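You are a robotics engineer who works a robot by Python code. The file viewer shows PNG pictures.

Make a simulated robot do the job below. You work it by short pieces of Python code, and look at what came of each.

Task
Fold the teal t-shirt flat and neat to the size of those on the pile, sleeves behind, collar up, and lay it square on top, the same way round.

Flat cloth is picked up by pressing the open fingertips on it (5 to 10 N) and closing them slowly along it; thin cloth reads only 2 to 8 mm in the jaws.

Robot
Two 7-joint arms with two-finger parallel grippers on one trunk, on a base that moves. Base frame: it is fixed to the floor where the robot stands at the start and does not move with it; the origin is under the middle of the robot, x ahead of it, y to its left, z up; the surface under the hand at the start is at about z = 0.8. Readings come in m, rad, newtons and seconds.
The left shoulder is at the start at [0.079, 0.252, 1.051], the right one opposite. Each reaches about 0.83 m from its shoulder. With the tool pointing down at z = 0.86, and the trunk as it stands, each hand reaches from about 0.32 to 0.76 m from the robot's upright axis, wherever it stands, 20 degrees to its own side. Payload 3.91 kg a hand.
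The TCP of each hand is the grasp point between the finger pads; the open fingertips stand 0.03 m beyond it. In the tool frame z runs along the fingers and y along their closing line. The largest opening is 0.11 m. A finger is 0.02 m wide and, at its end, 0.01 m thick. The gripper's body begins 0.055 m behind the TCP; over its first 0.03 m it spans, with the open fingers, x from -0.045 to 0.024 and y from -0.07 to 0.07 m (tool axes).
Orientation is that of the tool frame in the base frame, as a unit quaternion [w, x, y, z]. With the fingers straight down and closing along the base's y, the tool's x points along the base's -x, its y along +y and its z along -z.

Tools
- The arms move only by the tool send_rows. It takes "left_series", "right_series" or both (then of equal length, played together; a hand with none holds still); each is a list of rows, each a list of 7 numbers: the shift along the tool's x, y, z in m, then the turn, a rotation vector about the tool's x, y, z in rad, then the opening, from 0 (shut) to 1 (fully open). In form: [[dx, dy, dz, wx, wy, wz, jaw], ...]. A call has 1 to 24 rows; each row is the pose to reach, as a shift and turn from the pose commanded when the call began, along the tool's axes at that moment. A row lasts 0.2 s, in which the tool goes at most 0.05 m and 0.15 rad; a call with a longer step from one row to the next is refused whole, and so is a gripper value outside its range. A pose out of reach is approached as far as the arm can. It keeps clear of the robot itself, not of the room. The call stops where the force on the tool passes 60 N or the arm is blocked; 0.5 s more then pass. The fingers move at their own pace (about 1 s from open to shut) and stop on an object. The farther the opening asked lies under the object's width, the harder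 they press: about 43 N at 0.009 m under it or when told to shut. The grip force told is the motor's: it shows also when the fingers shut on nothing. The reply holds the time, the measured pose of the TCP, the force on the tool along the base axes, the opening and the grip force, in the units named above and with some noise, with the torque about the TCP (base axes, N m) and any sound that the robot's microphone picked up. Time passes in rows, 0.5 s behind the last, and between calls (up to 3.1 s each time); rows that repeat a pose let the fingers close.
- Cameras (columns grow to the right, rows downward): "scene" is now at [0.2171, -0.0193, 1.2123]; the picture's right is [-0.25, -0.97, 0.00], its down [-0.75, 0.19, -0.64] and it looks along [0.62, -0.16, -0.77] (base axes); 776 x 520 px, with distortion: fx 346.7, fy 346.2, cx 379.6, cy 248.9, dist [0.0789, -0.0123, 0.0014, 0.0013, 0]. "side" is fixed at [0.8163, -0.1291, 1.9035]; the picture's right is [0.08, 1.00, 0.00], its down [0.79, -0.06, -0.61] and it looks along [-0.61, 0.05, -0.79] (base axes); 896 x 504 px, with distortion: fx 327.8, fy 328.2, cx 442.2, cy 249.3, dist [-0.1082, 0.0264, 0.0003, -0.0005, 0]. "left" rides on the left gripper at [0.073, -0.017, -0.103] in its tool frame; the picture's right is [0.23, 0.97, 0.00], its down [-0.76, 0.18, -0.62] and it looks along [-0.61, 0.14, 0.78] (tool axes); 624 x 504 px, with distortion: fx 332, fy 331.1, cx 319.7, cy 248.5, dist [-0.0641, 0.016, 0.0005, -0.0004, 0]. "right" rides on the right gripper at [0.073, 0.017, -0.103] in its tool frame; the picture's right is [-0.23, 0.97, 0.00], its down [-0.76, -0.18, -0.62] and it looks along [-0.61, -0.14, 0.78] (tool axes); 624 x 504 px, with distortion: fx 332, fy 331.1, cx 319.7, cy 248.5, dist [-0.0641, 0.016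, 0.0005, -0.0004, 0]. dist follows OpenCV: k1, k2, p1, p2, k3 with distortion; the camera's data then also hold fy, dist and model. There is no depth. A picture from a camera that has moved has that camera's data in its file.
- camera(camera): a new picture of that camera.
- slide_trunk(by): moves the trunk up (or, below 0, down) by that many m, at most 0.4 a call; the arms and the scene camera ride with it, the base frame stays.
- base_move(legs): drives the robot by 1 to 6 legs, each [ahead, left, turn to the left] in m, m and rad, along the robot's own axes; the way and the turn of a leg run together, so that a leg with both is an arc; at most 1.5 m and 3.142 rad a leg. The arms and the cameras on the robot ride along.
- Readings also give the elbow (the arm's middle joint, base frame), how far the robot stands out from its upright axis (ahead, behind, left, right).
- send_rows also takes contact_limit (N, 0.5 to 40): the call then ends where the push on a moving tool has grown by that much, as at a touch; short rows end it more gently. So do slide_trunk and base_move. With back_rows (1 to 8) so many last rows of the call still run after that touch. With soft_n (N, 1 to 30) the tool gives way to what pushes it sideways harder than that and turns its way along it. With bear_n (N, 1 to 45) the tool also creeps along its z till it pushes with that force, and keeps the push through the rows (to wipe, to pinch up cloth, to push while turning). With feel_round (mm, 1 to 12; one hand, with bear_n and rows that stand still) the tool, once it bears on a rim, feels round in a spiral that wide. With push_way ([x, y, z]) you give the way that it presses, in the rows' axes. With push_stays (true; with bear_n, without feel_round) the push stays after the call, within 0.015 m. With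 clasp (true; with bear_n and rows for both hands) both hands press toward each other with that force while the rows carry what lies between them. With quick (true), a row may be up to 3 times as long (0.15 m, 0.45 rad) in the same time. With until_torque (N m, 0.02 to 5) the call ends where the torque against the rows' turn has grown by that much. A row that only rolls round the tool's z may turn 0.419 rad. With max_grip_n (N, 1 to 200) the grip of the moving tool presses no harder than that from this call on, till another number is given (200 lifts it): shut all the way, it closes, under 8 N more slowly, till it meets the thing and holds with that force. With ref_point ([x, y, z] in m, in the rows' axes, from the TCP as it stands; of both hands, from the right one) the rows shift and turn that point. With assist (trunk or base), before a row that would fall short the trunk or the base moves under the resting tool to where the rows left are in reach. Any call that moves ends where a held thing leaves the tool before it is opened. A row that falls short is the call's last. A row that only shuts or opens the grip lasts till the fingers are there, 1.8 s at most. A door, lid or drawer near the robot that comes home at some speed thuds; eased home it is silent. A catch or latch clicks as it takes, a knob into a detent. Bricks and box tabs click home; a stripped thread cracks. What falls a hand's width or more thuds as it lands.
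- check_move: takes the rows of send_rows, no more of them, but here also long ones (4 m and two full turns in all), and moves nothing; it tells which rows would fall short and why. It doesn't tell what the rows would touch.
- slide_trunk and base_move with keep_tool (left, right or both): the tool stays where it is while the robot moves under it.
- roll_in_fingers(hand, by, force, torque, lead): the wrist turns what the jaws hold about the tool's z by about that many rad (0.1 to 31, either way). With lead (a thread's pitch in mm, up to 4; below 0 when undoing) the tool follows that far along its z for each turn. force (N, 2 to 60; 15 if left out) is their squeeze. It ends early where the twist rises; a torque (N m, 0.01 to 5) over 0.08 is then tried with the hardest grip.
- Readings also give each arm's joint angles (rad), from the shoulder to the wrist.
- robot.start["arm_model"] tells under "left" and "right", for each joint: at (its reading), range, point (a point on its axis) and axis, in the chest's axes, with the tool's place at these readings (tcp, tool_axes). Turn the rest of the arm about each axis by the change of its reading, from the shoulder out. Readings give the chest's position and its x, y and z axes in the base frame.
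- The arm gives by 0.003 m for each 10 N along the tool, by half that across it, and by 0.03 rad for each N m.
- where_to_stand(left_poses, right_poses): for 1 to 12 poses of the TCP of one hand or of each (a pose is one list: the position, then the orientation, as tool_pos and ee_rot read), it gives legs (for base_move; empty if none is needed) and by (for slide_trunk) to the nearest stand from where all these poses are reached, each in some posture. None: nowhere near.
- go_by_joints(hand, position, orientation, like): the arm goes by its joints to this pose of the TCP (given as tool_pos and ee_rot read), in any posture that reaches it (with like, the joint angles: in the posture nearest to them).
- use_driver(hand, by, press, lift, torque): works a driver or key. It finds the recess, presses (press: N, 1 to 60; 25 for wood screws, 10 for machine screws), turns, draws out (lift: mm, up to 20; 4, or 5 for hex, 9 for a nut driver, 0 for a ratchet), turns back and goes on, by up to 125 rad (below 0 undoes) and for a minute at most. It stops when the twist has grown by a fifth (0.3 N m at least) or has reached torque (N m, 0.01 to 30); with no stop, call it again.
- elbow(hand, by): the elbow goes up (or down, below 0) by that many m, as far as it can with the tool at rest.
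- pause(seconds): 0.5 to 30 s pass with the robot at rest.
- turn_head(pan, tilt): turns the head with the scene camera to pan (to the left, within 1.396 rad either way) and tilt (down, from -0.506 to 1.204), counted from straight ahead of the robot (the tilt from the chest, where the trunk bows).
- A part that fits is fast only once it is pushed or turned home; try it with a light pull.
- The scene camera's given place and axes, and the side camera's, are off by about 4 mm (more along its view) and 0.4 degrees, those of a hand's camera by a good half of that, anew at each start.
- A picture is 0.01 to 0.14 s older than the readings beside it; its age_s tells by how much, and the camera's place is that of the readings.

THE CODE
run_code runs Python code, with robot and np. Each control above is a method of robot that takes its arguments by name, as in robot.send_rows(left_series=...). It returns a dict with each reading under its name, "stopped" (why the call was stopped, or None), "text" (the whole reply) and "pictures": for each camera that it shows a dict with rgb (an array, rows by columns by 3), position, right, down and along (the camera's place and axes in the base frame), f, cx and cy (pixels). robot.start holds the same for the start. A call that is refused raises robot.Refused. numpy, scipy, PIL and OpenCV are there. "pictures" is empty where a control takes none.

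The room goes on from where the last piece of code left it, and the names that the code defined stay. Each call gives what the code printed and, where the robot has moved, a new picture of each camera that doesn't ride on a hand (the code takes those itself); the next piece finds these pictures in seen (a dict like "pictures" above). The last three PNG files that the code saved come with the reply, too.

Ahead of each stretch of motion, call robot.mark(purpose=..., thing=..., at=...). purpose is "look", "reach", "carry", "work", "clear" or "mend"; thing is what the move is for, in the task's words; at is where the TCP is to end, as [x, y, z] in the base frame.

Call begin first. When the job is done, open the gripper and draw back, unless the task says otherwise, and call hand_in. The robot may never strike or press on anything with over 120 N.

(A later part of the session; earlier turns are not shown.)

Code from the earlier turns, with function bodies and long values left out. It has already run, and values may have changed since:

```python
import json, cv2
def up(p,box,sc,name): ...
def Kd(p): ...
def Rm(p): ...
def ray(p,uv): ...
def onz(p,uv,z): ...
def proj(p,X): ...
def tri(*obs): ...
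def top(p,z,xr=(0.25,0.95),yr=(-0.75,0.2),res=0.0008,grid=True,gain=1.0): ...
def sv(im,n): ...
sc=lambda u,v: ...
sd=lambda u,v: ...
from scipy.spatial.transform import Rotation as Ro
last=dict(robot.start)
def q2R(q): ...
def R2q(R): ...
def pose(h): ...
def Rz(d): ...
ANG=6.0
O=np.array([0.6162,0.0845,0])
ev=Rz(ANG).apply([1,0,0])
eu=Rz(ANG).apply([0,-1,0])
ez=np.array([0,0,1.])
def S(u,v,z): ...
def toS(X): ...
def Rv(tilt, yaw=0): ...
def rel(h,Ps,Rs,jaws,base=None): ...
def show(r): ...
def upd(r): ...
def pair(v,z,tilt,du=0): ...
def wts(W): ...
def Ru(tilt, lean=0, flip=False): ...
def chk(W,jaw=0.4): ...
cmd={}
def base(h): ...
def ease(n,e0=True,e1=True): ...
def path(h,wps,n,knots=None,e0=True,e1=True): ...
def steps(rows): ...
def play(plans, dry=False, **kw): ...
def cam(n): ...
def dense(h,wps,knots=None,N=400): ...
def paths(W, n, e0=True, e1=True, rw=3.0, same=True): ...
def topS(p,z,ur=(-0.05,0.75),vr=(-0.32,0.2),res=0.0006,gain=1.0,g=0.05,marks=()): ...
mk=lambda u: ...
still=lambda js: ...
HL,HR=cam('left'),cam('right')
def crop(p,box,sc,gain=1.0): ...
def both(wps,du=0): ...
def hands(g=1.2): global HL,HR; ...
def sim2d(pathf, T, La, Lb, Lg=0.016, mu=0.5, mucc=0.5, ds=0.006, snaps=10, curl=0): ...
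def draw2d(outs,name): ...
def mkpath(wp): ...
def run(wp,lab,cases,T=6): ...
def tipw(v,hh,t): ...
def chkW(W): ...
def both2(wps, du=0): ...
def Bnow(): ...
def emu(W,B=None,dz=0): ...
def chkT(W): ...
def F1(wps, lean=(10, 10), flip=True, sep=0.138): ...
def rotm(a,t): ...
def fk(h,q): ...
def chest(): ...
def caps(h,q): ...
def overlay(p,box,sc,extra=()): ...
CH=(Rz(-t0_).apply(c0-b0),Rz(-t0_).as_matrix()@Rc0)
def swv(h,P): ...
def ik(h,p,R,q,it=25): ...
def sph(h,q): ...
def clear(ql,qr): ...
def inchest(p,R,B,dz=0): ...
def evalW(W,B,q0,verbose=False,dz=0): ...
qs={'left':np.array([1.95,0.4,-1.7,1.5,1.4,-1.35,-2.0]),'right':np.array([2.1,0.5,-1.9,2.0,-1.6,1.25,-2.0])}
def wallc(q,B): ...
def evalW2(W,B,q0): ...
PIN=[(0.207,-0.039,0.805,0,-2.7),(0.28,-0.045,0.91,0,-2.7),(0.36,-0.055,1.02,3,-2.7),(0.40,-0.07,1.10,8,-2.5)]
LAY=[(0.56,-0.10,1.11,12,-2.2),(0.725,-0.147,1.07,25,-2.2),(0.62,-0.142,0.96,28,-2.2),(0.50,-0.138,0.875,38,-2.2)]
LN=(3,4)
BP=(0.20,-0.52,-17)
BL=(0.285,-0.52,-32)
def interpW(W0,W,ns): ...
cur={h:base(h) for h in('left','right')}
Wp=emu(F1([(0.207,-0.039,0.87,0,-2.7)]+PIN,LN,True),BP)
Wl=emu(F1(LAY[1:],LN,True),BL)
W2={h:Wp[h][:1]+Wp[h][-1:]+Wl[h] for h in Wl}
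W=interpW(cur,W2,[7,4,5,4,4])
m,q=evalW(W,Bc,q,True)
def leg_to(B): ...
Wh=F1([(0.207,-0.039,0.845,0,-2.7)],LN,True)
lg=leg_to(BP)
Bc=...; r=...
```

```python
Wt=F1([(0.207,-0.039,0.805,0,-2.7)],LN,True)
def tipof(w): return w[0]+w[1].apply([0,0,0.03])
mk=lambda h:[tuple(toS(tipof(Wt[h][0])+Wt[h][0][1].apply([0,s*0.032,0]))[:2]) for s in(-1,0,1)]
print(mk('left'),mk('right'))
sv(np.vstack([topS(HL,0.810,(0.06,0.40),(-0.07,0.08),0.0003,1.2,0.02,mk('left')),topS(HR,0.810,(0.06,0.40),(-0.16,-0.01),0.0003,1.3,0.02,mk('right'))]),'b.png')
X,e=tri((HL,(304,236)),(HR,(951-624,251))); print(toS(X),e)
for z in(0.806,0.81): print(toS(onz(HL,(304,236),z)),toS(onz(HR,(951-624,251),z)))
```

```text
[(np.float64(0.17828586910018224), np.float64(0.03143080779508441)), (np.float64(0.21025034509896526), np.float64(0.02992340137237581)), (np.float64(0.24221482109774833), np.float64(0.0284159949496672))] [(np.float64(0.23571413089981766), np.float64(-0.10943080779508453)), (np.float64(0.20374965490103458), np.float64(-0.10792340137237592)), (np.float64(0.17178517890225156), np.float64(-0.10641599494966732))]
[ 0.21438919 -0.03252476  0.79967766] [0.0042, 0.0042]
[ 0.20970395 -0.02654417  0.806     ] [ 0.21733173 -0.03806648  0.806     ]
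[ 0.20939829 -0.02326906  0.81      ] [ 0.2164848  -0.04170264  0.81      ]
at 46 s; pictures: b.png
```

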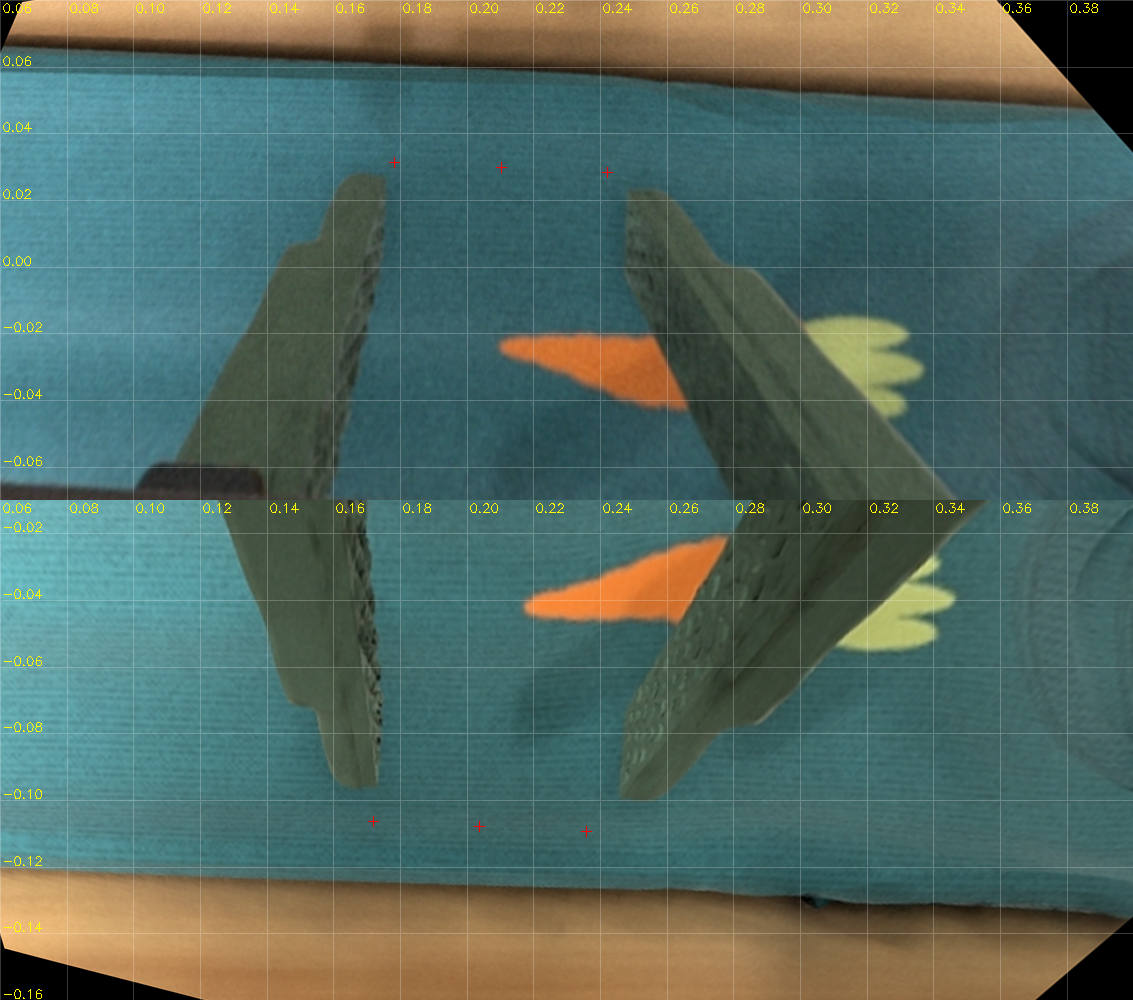

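```python
ims=[]
for h,p in(('left',HL),('right',HR)):
    p0,R0=pose(h); op=last[h+'_opening']; box=(170,120,470,280); im=crop(p,box,4.5,1.6).copy()
    for s in(-1,1):
        V=np.array([[x,s*(op/2+y),0.03] for x,y in((0.01,0),(0.01,0.01),(-0.01,0.01),(-0.01,0))]); uv=(proj(p,p0+R0.apply(V))-box[:2]+0.5)*4.5
        cv2.polylines(im,[uv.astype(np.int32)],True,(255,0,0),1)
        V=np.array([[x,s*op/2,z] for x,z in((0.01,0.03),(0.01,-0.02),(-0.01,-0.02),(-0.01,0.03))]); uv=(proj(p,p0+R0.apply(V))-box[:2]+0.5)*4.5
        cv2.polylines(im,[uv.astype(np.int32)],True,(255,255,0),1)
    ims.append(im)
sv(np.vstack(ims),'a.png')
```

```text
at 46 s; pictures: a.png
```

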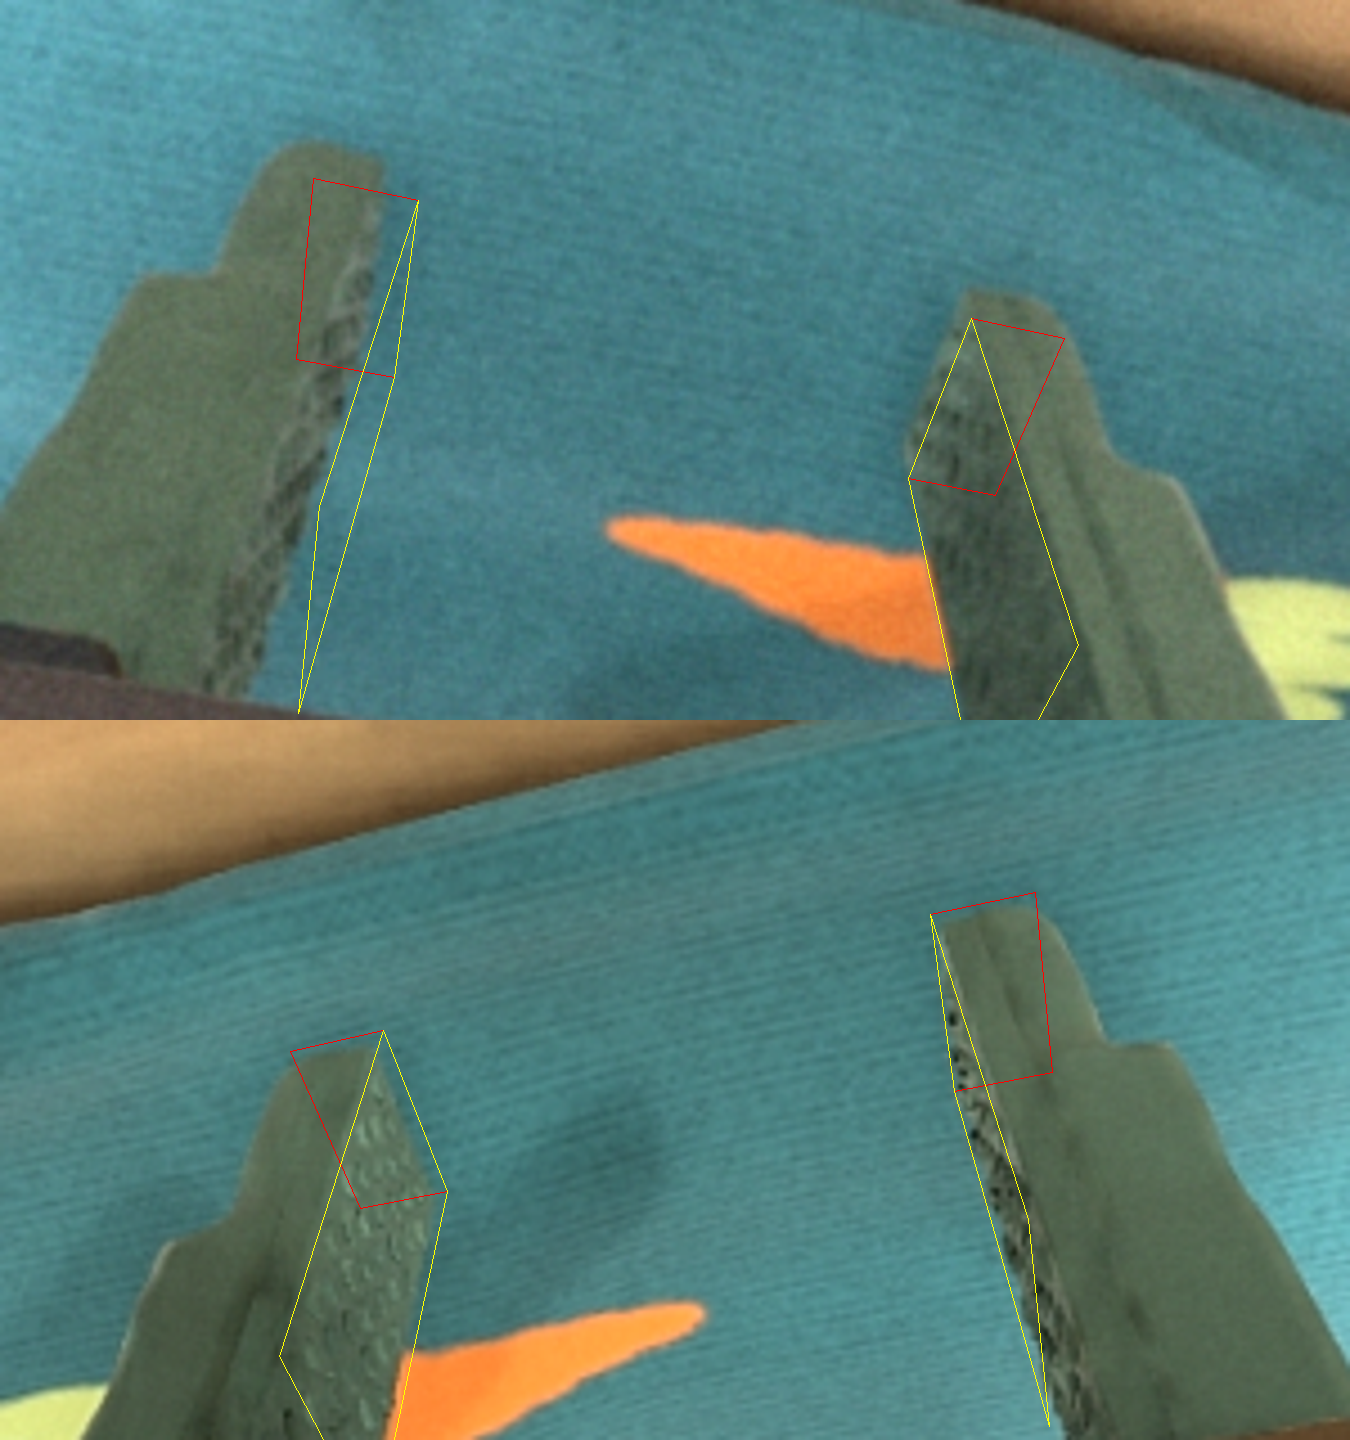

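```python
OFF={'left':-0.006*eu+0.008*ev,'right':-0.002*eu+0.0005*ev}
def F1o(wps,lean=LN,sep=0.138):
    W=F1(wps,lean,True,sep); return {h:[(p+OFF[h],R) for p,R in W[h]] for h in W}
pp=paths(F1o([(0.207,-0.039,0.822,0,-2.7),(0.207,-0.039,0.810,0,-2.7)]),6)
r=play({h:(*pp[h],0.5) for h in pp})
r=upd(robot.send_rows(left_series=still([0.5]*6),right_series=still([0.5]*6),bear_n=8)); cmd.clear(); show(r); print(r['left_wrist_torque'],r['right_wrist_torque'])
hands()
```

```text
{'left_series': (np.float64(0.0081), np.float64(0.0)), 'right_series': (np.float64(0.008), np.float64(0.0))}
stopped: None
left [0.6765, -0.1144, 0.8404] [0.002, 0.999, 0.027, -0.026] F [-0.1, -0.1, 0.1] open 0.0554 grip 0.1 q [1.876, 0.55, -1.731, 1.522, 1.515, -1.349, -1.908] elb [0.5488, 0.1519, 1.105]
right [0.5285, -0.1275, 0.8401] [0.035, -0.027, 0.999, 0.001] F [0.0, 0.2, 0.0] open 0.0548 grip 0.0 q [1.979, -0.154, -1.904, 1.532, -1.667, 1.234, -1.674] elb [0.464, -0.4161, 1.1299]
stopped: None
left [0.6765, -0.1145, 0.833] [0.002, 0.999, 0.028, -0.025] F [-0.4, 1.1, 7.1] open 0.0551 grip 0.1 q [1.862, 0.545, -1.735, 1.511, 1.503, -1.339, -1.909] elb [0.5479, 0.1511, 1.1009]
right [0.5282, -0.1273, 0.8343] [0.035, -0.027, 0.999, 0.001] F [0.4, -1.0, 7.8] open 0.0548 grip 0.0 q [1.967, -0.157, -1.913, 1.52, -1.677, 1.227, -1.676] elb [0.464, -0.4149, 1.126]
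[0.08, 0.0, 0.0] [-0.06, -0.02, 0.0]
at 49 s; pictures: scene, side, a.png
```

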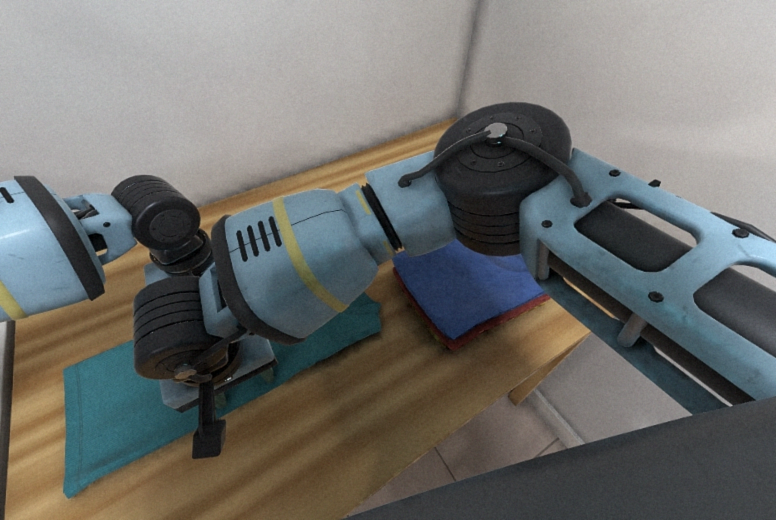

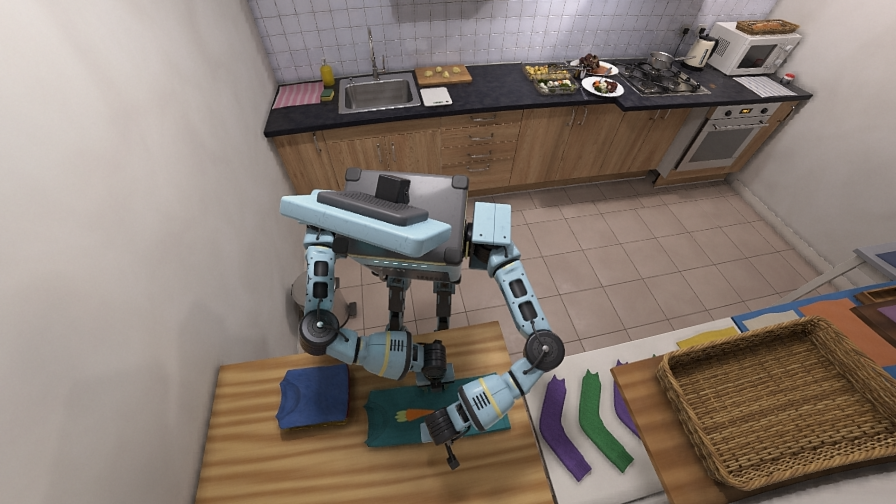

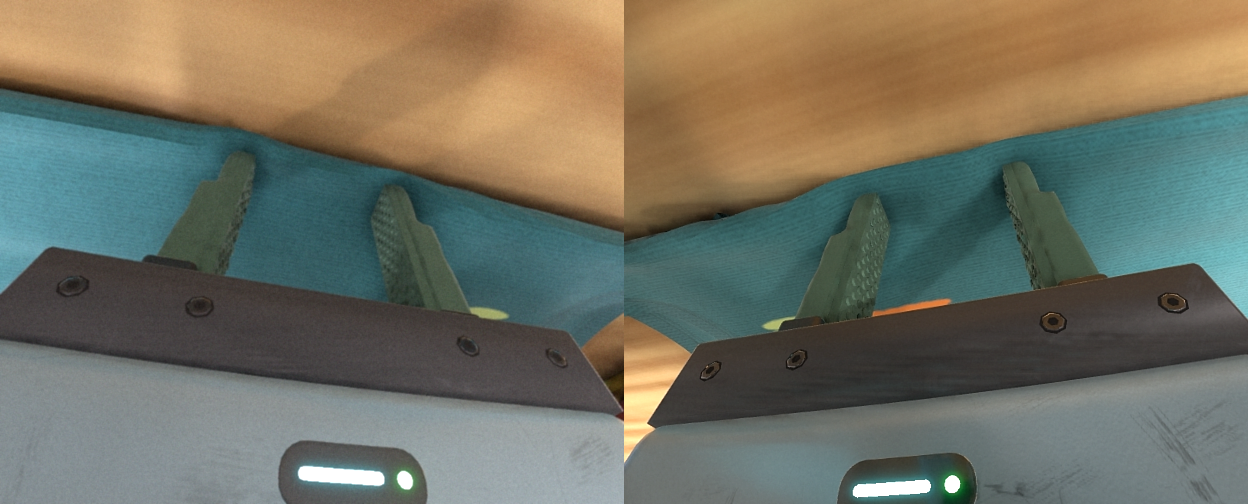

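```python
robot.mark(purpose="work",thing="teal t-shirt",at=[float(x) for x in pose('right')[0]])
js=list(np.linspace(0.5,0,11)[1:])+[0,0]
r=upd(robot.send_rows(left_series=still(js),right_series=still(js),bear_n=8)); cmd.clear(); show(r)
hands(); sv(np.hstack([crop(HL,(200,70,440,270),3,1.5),crop(HR,(200,70,440,270),3,1.5)]),'b.png')
```

```text
stopped: None
left [0.676, -0.1156, 0.8334] [0.004, 0.999, 0.03, -0.025] F [-1.6, 0.0, 8.2] open 0.0075 grip 11.4 q [1.857, 0.546, -1.726, 1.515, 1.499, -1.339, -1.904] elb [0.548, 0.1512, 1.0999]
right [0.5282, -0.1264, 0.8344] [0.037, -0.03, 0.999, 0.003] F [0.4, 1.5, 6.0] open 0.0064 grip 43.3 q [1.965, -0.157, -1.911, 1.524, -1.681, 1.225, -1.679] elb [0.4639, -0.415, 1.125]
at 63 s; pictures: scene, side, a.png, b.png
```

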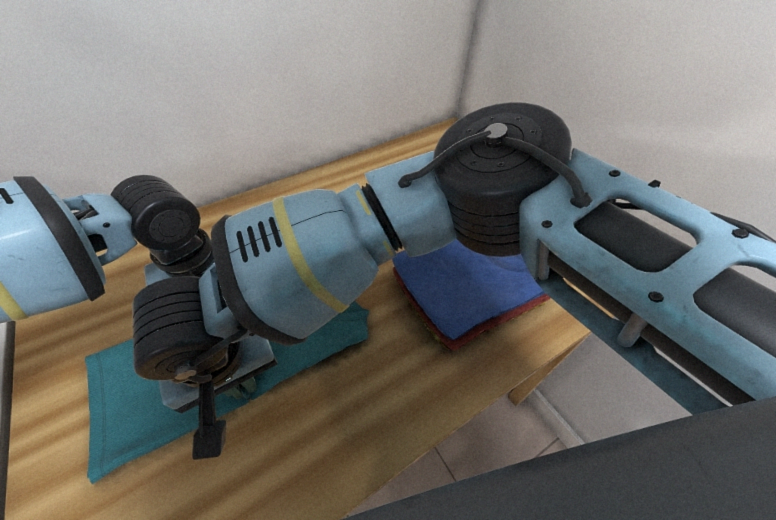

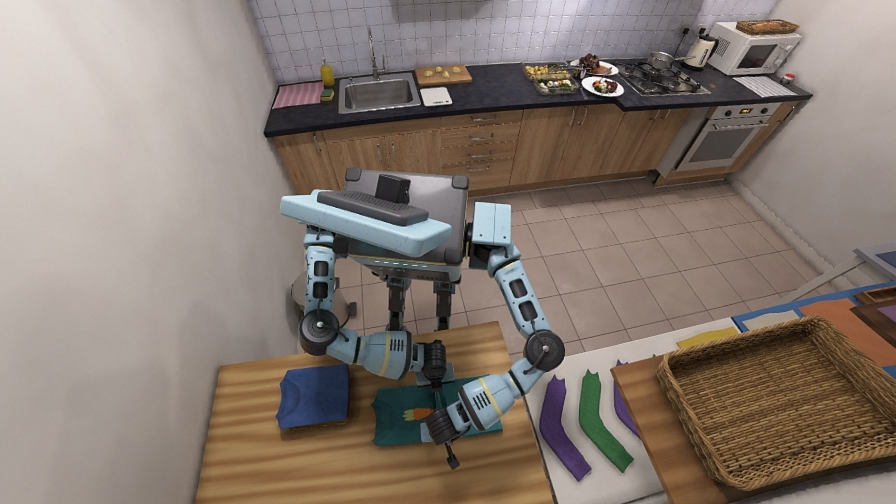

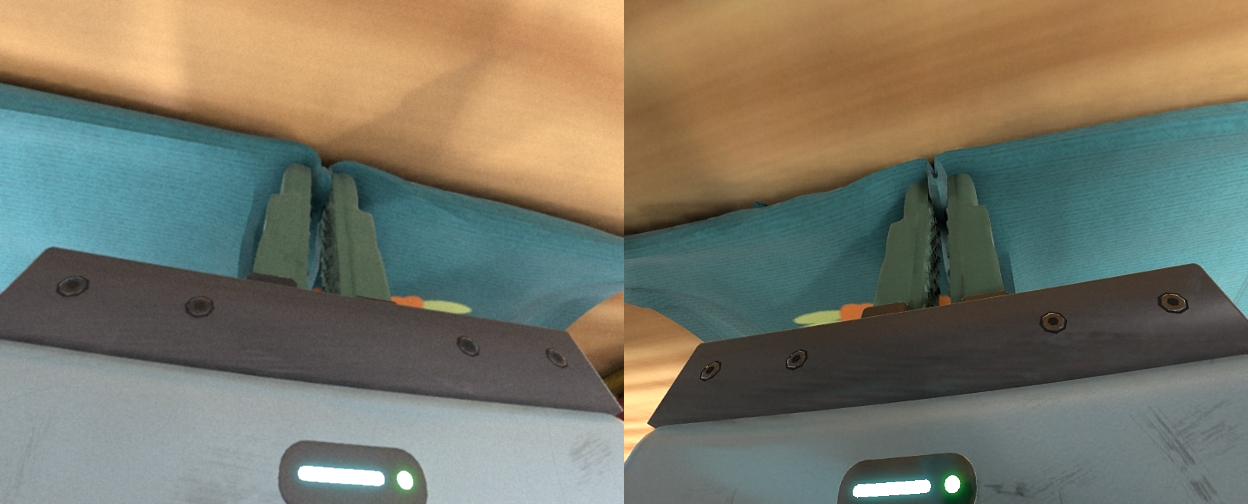

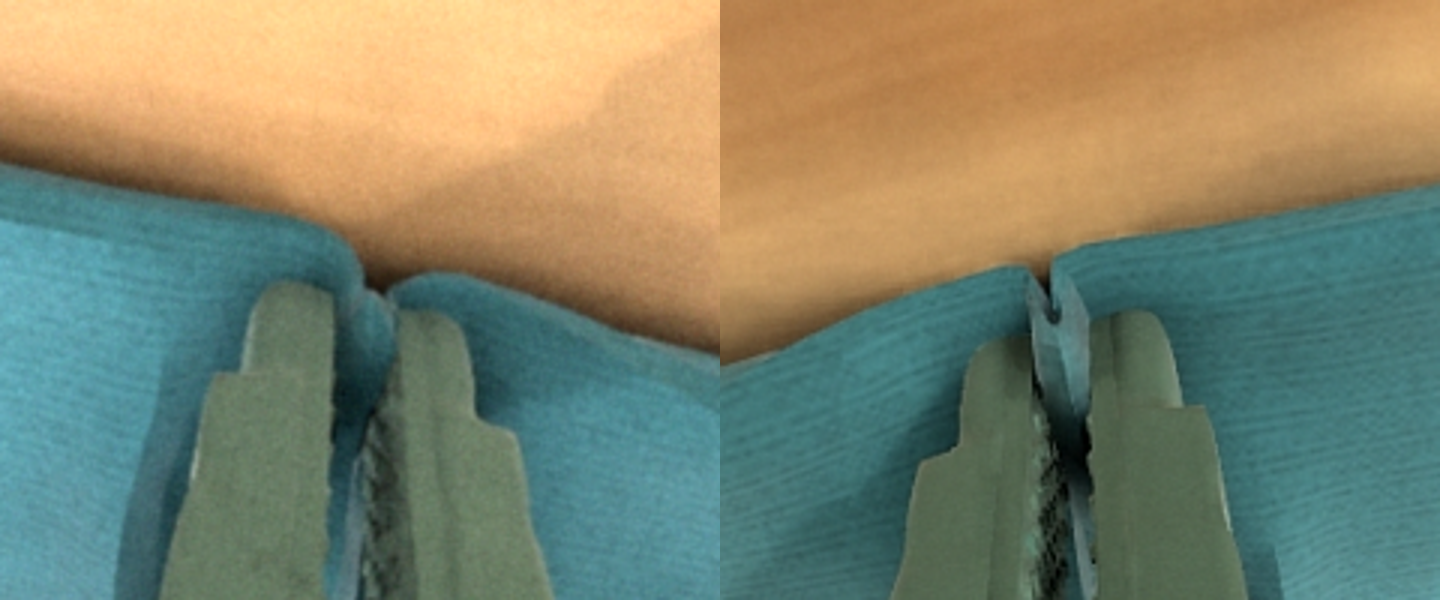

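```python
print(r['text']); rr=robot.camera(camera='side'); print({k:v for k,v in rr.items() if k not in('pictures',)})
ps=rr['pictures']['side']; sv(topS(ps,0.810,(-0.08,0.52),(-0.2,0.16),0.0005,1.4,0.02),'b.png')
```

```text
time_s: 62.9
left_tool_pos: [0.676, -0.1156, 0.8334]
left_ee_rot: [0.004, 0.999, 0.03, -0.025]
left_ft_force: [-1.6, 0.0, 8.2]
left_mean force: [-0.71, 0.42, 8.02]
left_wrist_torque: [-0.02, 0.06, 0.01]
left_opening: 0.0075
left_finger_force: 11.4
left_joint angles: [1.857, 0.546, -1.726, 1.515, 1.499, -1.339, -1.904]
left_elbow: [0.548, 0.1512, 1.0999]
right_tool_pos: [0.5282, -0.1264, 0.8344]
right_ee_rot: [0.037, -0.03, 0.999, 0.003]
right_ft_force: [0.4, 1.5, 6.0]
right_mean force: [0.04, 0.44, 8.06]
right_wrist_torque: [-0.03, -0.01, 0.01]
right_opening: 0.0064
right_finger_force: 43.3
right_joint angles: [1.965, -0.157, -1.911, 1.524, -1.681, 1.225, -1.679]
right_elbow: [0.4639, -0.415, 1.125]
left joints allow a turn about the tool's z of: [1.047, -4.887]
right joints allow a turn about the tool's z of: [5.236, -1.222]
trunk travel left (down, up): [-0.414, 0.101]
robot x, y, heading: [0.1206, -0.1688, -0.196]
stands out: [0.63, 0.29, 0.47, 0.32]
chest position: [0.1617, -0.1795, 1.1597]
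chest axes: [[0.8863, -0.1764, -0.4283], [0.1953, 0.9807, 0.0002], [0.42, -0.0838, 0.9036]]
head pan, tilt: [-0.253, 0.878]
{'stopped': None, 'text': 'taken', 'taken': ''}
at 63 s; pictures: b.png
```

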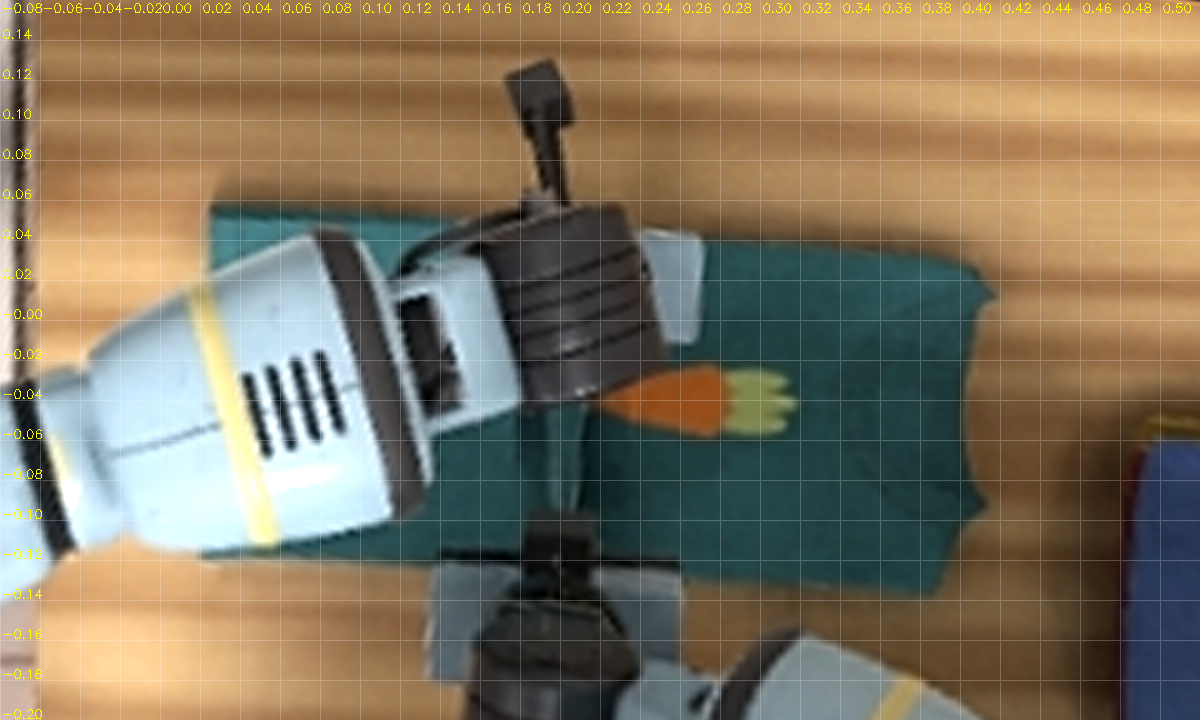

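```python
pp=paths(F1o([(0.212,-0.039,0.825,0,-2.7),(0.242,-0.041,0.868,0,-2.7),(0.315,-0.045,0.96,2,-2.7),(0.378,-0.052,1.04,5,-2.7),(0.395,-0.06,1.095,8,-2.5)]),22)
robot.mark(purpose="carry",thing="teal t-shirt",at=[float(x) for x in F1o([(0.50,-0.138,0.875,38,-2.2)])['right'][0][0]])
r=play({h:(*pp[h],0.0) for h in pp})
if r:
    hands(); ps=cam('side'); pc=cam('scene'); sv(crop(ps,(260,320,460,480),6,1.5),'b.png')
```

```text
{'left_series': (np.float64(0.0214), np.float64(0.013)), 'right_series': (np.float64(0.0214), np.float64(0.013))}
stopped: None
left [0.6755, -0.3003, 1.1191] [0.065, 0.997, 0.024, -0.026] F [-0.4, 0.1, -0.3] open 0.007 grip 10.1 q [2.251, 0.054, -1.454, 1.012, 1.803, -1.7, -1.89] elb [0.545, -0.0112, 1.2319]
right [0.5283, -0.3128, 1.1218] [0.034, -0.033, 0.997, -0.068] F [0.2, 0.3, -0.4] open 0.0064 grip 43.2 q [2.473, 0.356, -1.604, 1.829, -1.232, 1.691, -1.943] elb [0.3979, -0.573, 1.2919]
at 68 s; pictures: scene, side, a.png, b.png
```

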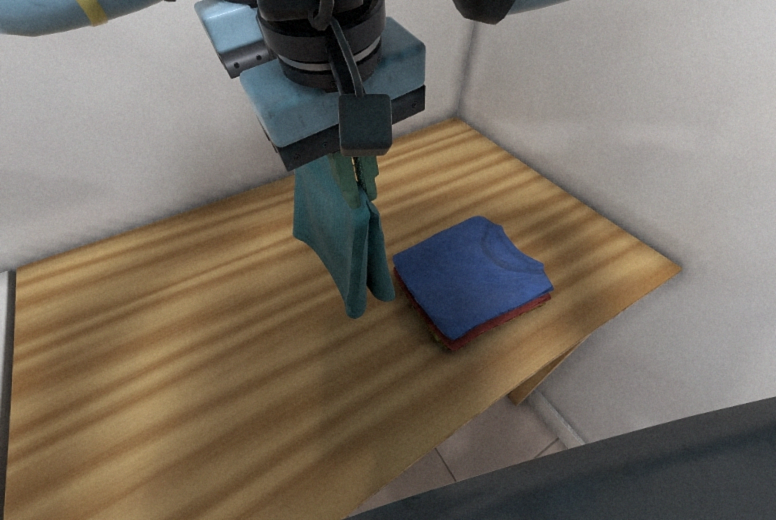

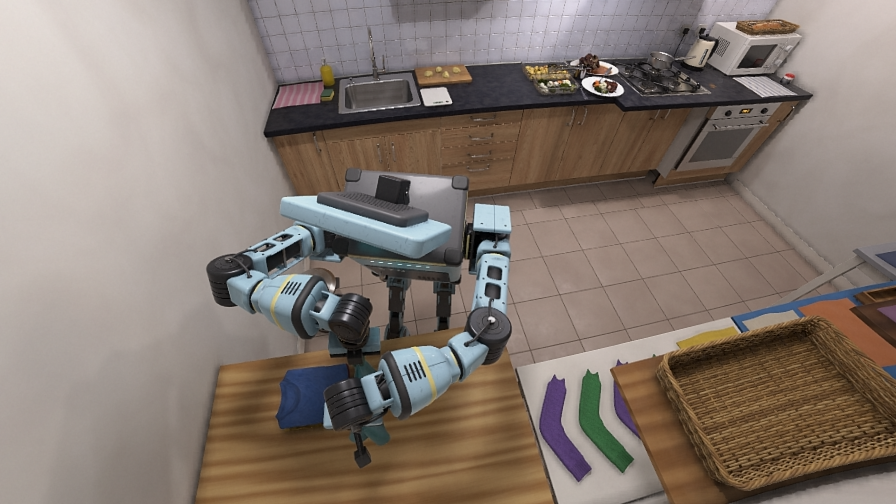

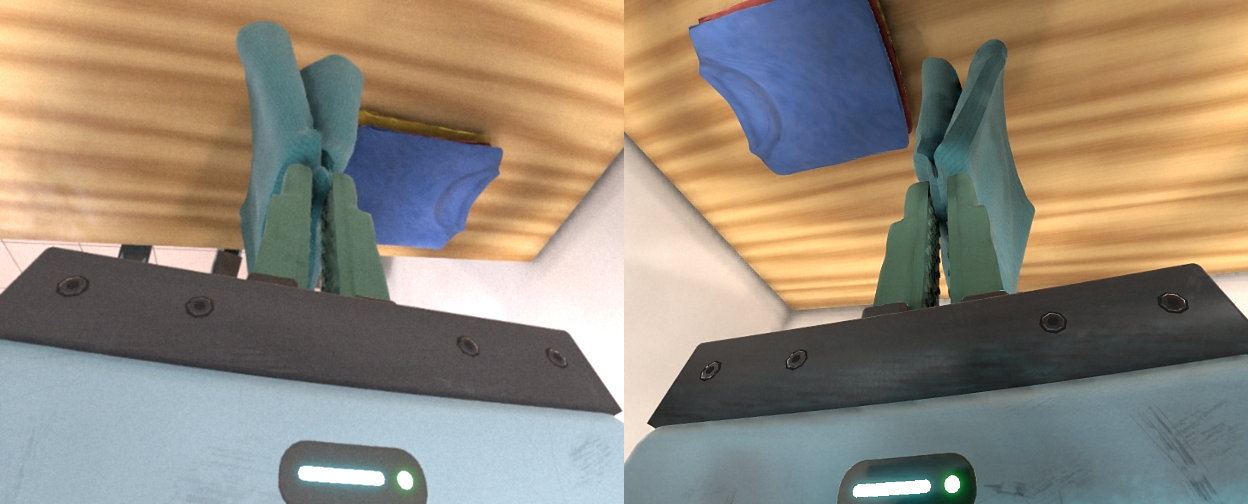

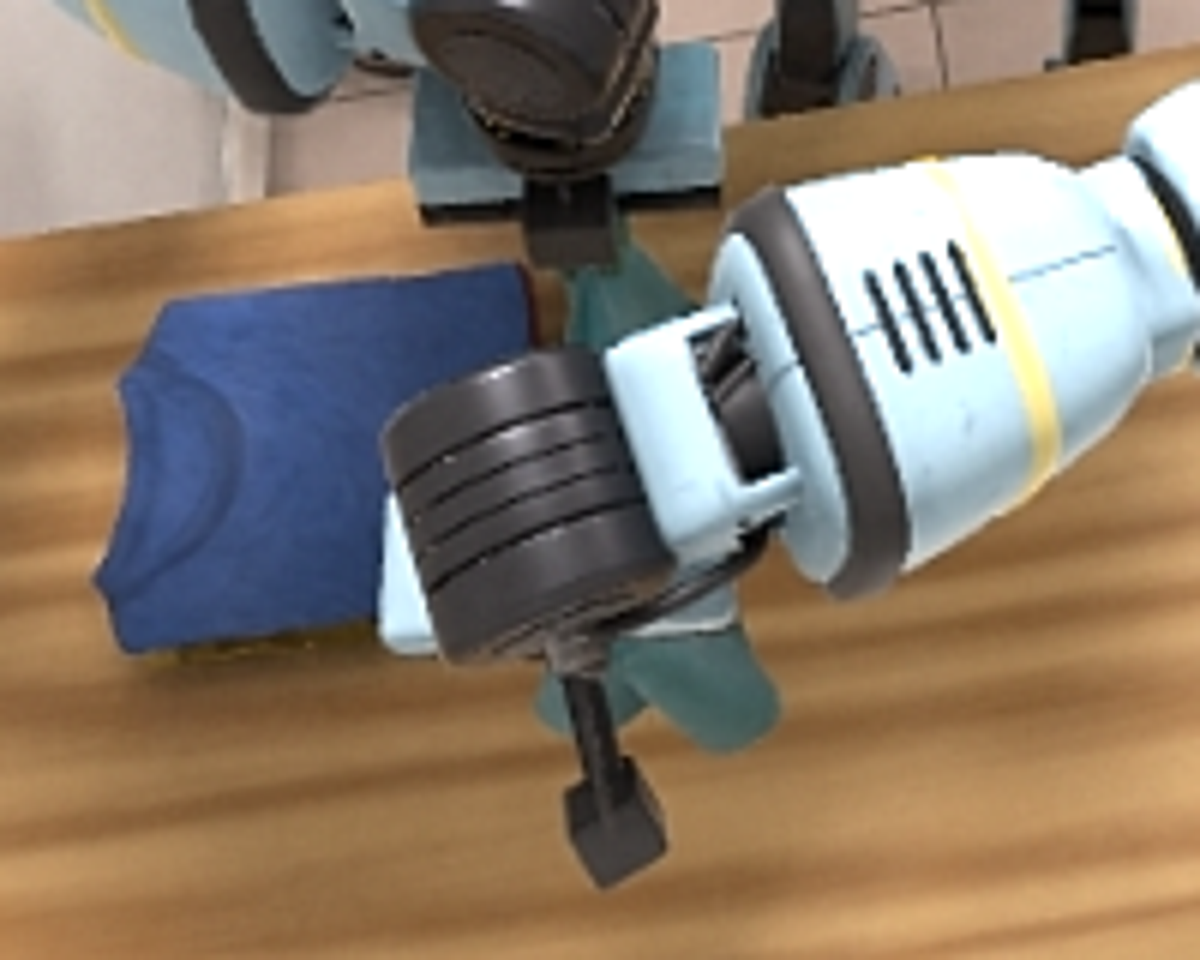

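```python
def T3(*o):
    X,e=tri(*o); return toS(X).round(4),e
print('hem near',T3((HR,(993-624,44)),(pc,(355,314))))
print('col near',T3((HR,(936-624,62)),(pc,(386,298))))
print('hem far',T3((HL,(258,28)),(ps,(383,441)))), print('hem far2',T3((HL,(242,35)),(pc,(294,236))),T3((HR,(1035-624,207)),(pc,(294,236))))
print('col far',T3((HL,(342,60)),(ps,(354,440))))
for h in('left','right'): print(h,toS(tipof(pose(h))).round(4))
sv(np.hstack([crop(HL,(200,0,420,260),3.2,1.4),crop(HR,(240,0,460,260),3.2,1.5)]),'a.png'); sv(crop(pc,(270,130,570,360),4,1.6),'b.png')
sv(np.hstack([topS(p,0.857,(0.44,0.74),(-0.27,-0.01),0.0006,1.3,0.02) for p in(pc,HR)]),'c.png')
```

```text
hem near (array([ 0.3638, -0.1493,  0.9291]), [0.0009, 0.0009])
col near (array([ 0.4117, -0.1463,  0.9221]), [0.0005, 0.0005])
hem far (array([0.3599, 0.0524, 0.9754]), [0.0085, 0.0085])
hem far2 (array([0.3501, 0.0413, 0.9019]), [0.0047, 0.0047]) (array([0.3481, 0.0032, 0.9399]), [0.0013, 0.0013])
col far (array([ 0.5271, -0.0457,  0.4988]), [0.0097, 0.0097])
left [0.3926 0.0169 1.0894]
right [ 0.3901 -0.1272  1.0921]
at 68 s; pictures: a.png, b.png, c.png
```

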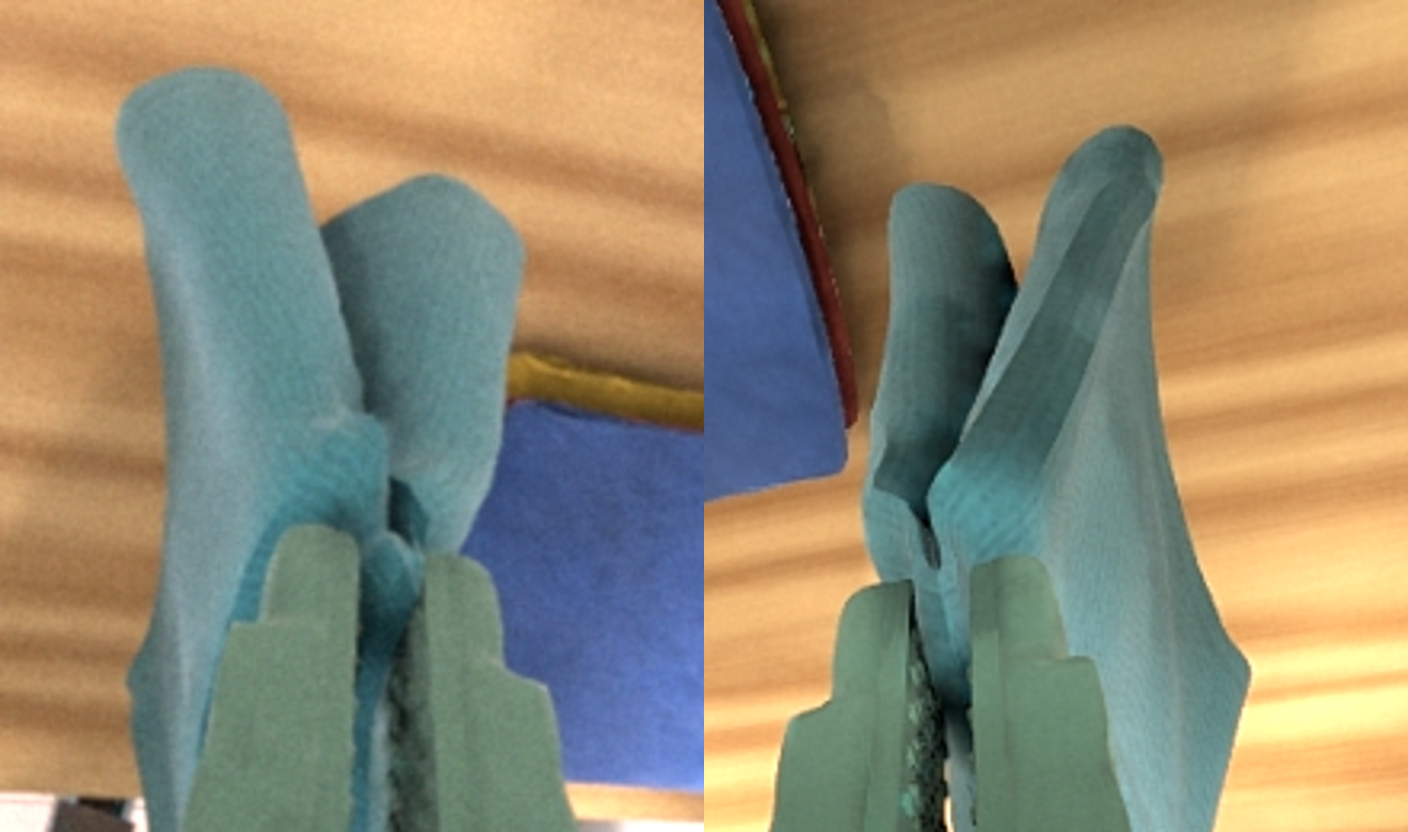

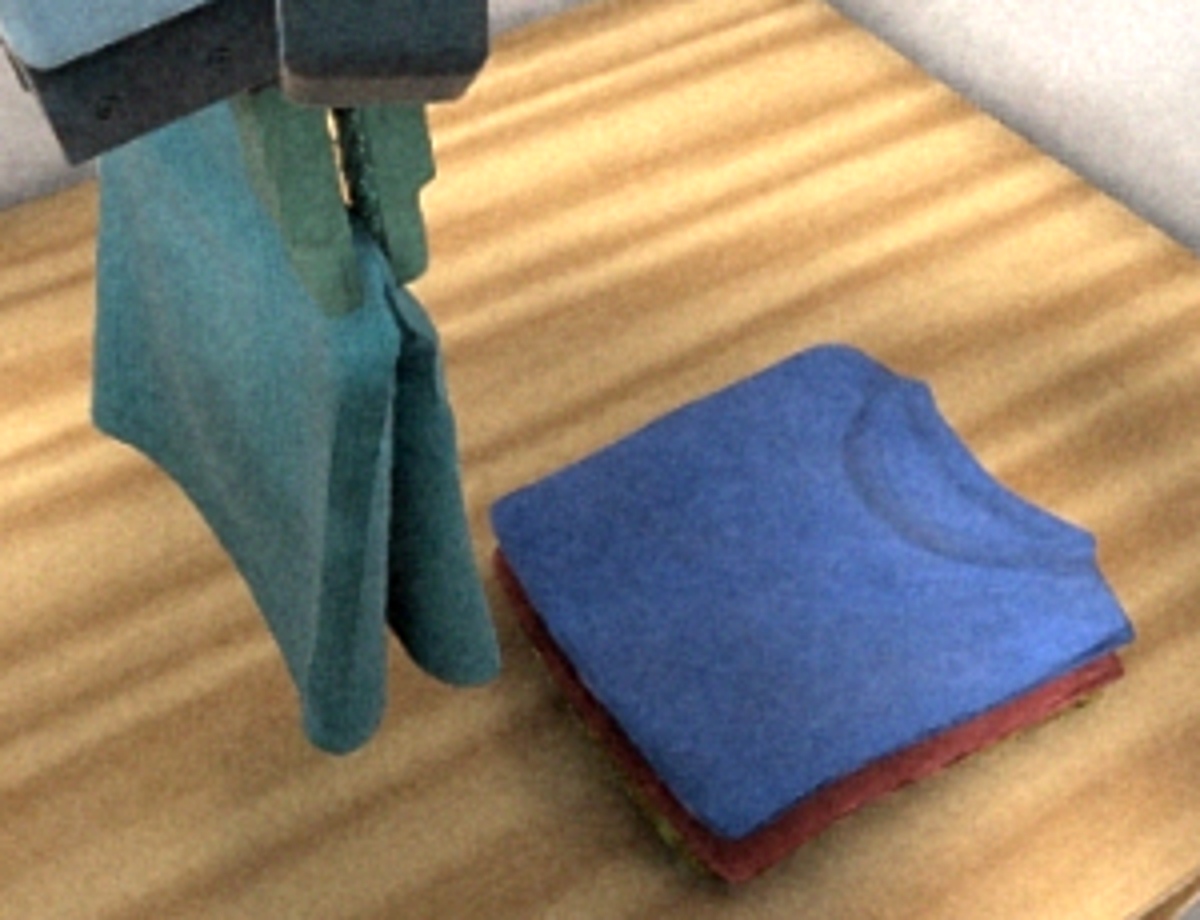

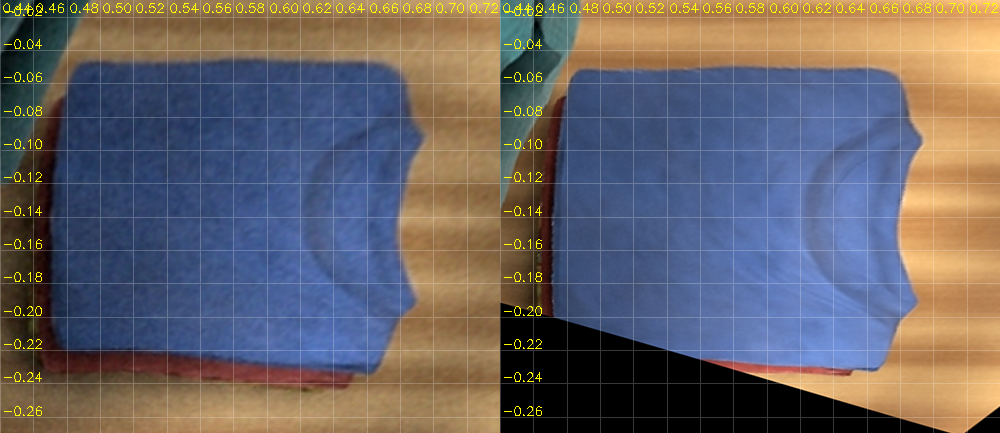

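```python
lg=leg_to(BL); print(lg)
r=upd(robot.base_move(legs=[lg])); cmd.clear(); show(r); print(toS(Bnow()[0]),Bnow()[1]-ANG)
for h in('left','right'): print(h,toS(tipof(pose(h))).round(4))
YP=-2.2
def vc(u): return -0.139+np.tan(np.radians(YP))*(u-0.58)
def LW(wps): return F1o([(u,vc(u),z,t,YP) for u,z,t in wps])
if r['stopped'] is None:
    pp=paths(LW([(0.66,1.097,18),(0.715,1.082,27)]),12)
    Bc=(*toS(Bnow()[0])[:2],Bnow()[1]-ANG)
    print(evalW2({h:list(zip(*pp[h])) for h in pp},Bc,{h:np.array(last[h+'_joint angles']) for h in pp})[0])
    r=play({h:(*pp[h],0.0) for h in pp})
    if r:
        hands(); ps=cam('side'); pc=cam('scene'); sv(crop(pc,(230,100,630,400),3,1.6),'b.png')
```

```text
[0.034875624102487277, -0.07765808520192444, -0.25778560551852564]
stopped: None
left [0.6322, -0.5225, 1.1186] [0.061, 0.992, -0.103, -0.035] F [0.0, -0.2, -0.3] open 0.0067 grip 8.7 q [2.251, 0.054, -1.454, 1.012, 1.803, -1.7, -1.89] elb [0.5799, -0.209, 1.232]
right [0.4868, -0.4969, 1.1215] [0.026, 0.096, 0.992, -0.076] F [0.1, 0.1, -0.2] open 0.0064 grip 42.7 q [2.477, 0.353, -1.607, 1.827, -1.236, 1.695, -1.939] elb [0.2951, -0.714, 1.2929]
[ 0.28645229 -0.52059429  0.        ] -32.01228389893937
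left [ 0.6085 -0.0503  1.0889]
right [ 0.5695 -0.1888  1.0919]
[0.00028997 0.04887155 0.09155907 0.20401278 0.98821404 0.07224463]
{'left_series': (np.float64(0.0167), np.float64(0.063)), 'right_series': (np.float64(0.0179), np.float64(0.06))}
stopped: None
left [0.6249, -0.6167, 1.1087] [0.235, 0.972, 0.027, -0.018] F [-0.6, -0.1, -0.4] open 0.0067 grip 9.1 q [2.19, -0.028, -1.419, 0.974, 1.7, -1.318, -1.613] elb [0.5709, -0.2351, 1.2098]
right [0.4762, -0.6308, 1.1089] [0.043, -0.039, 0.971, -0.23] F [0.3, 0.4, -0.3] open 0.0061 grip 42.8 q [2.498, 0.581, -1.728, 1.962, -1.539, 1.813, -2.375] elb [0.241, -0.7669, 1.2798]
at 74 s; pictures: scene, side, a.png, b.png
```

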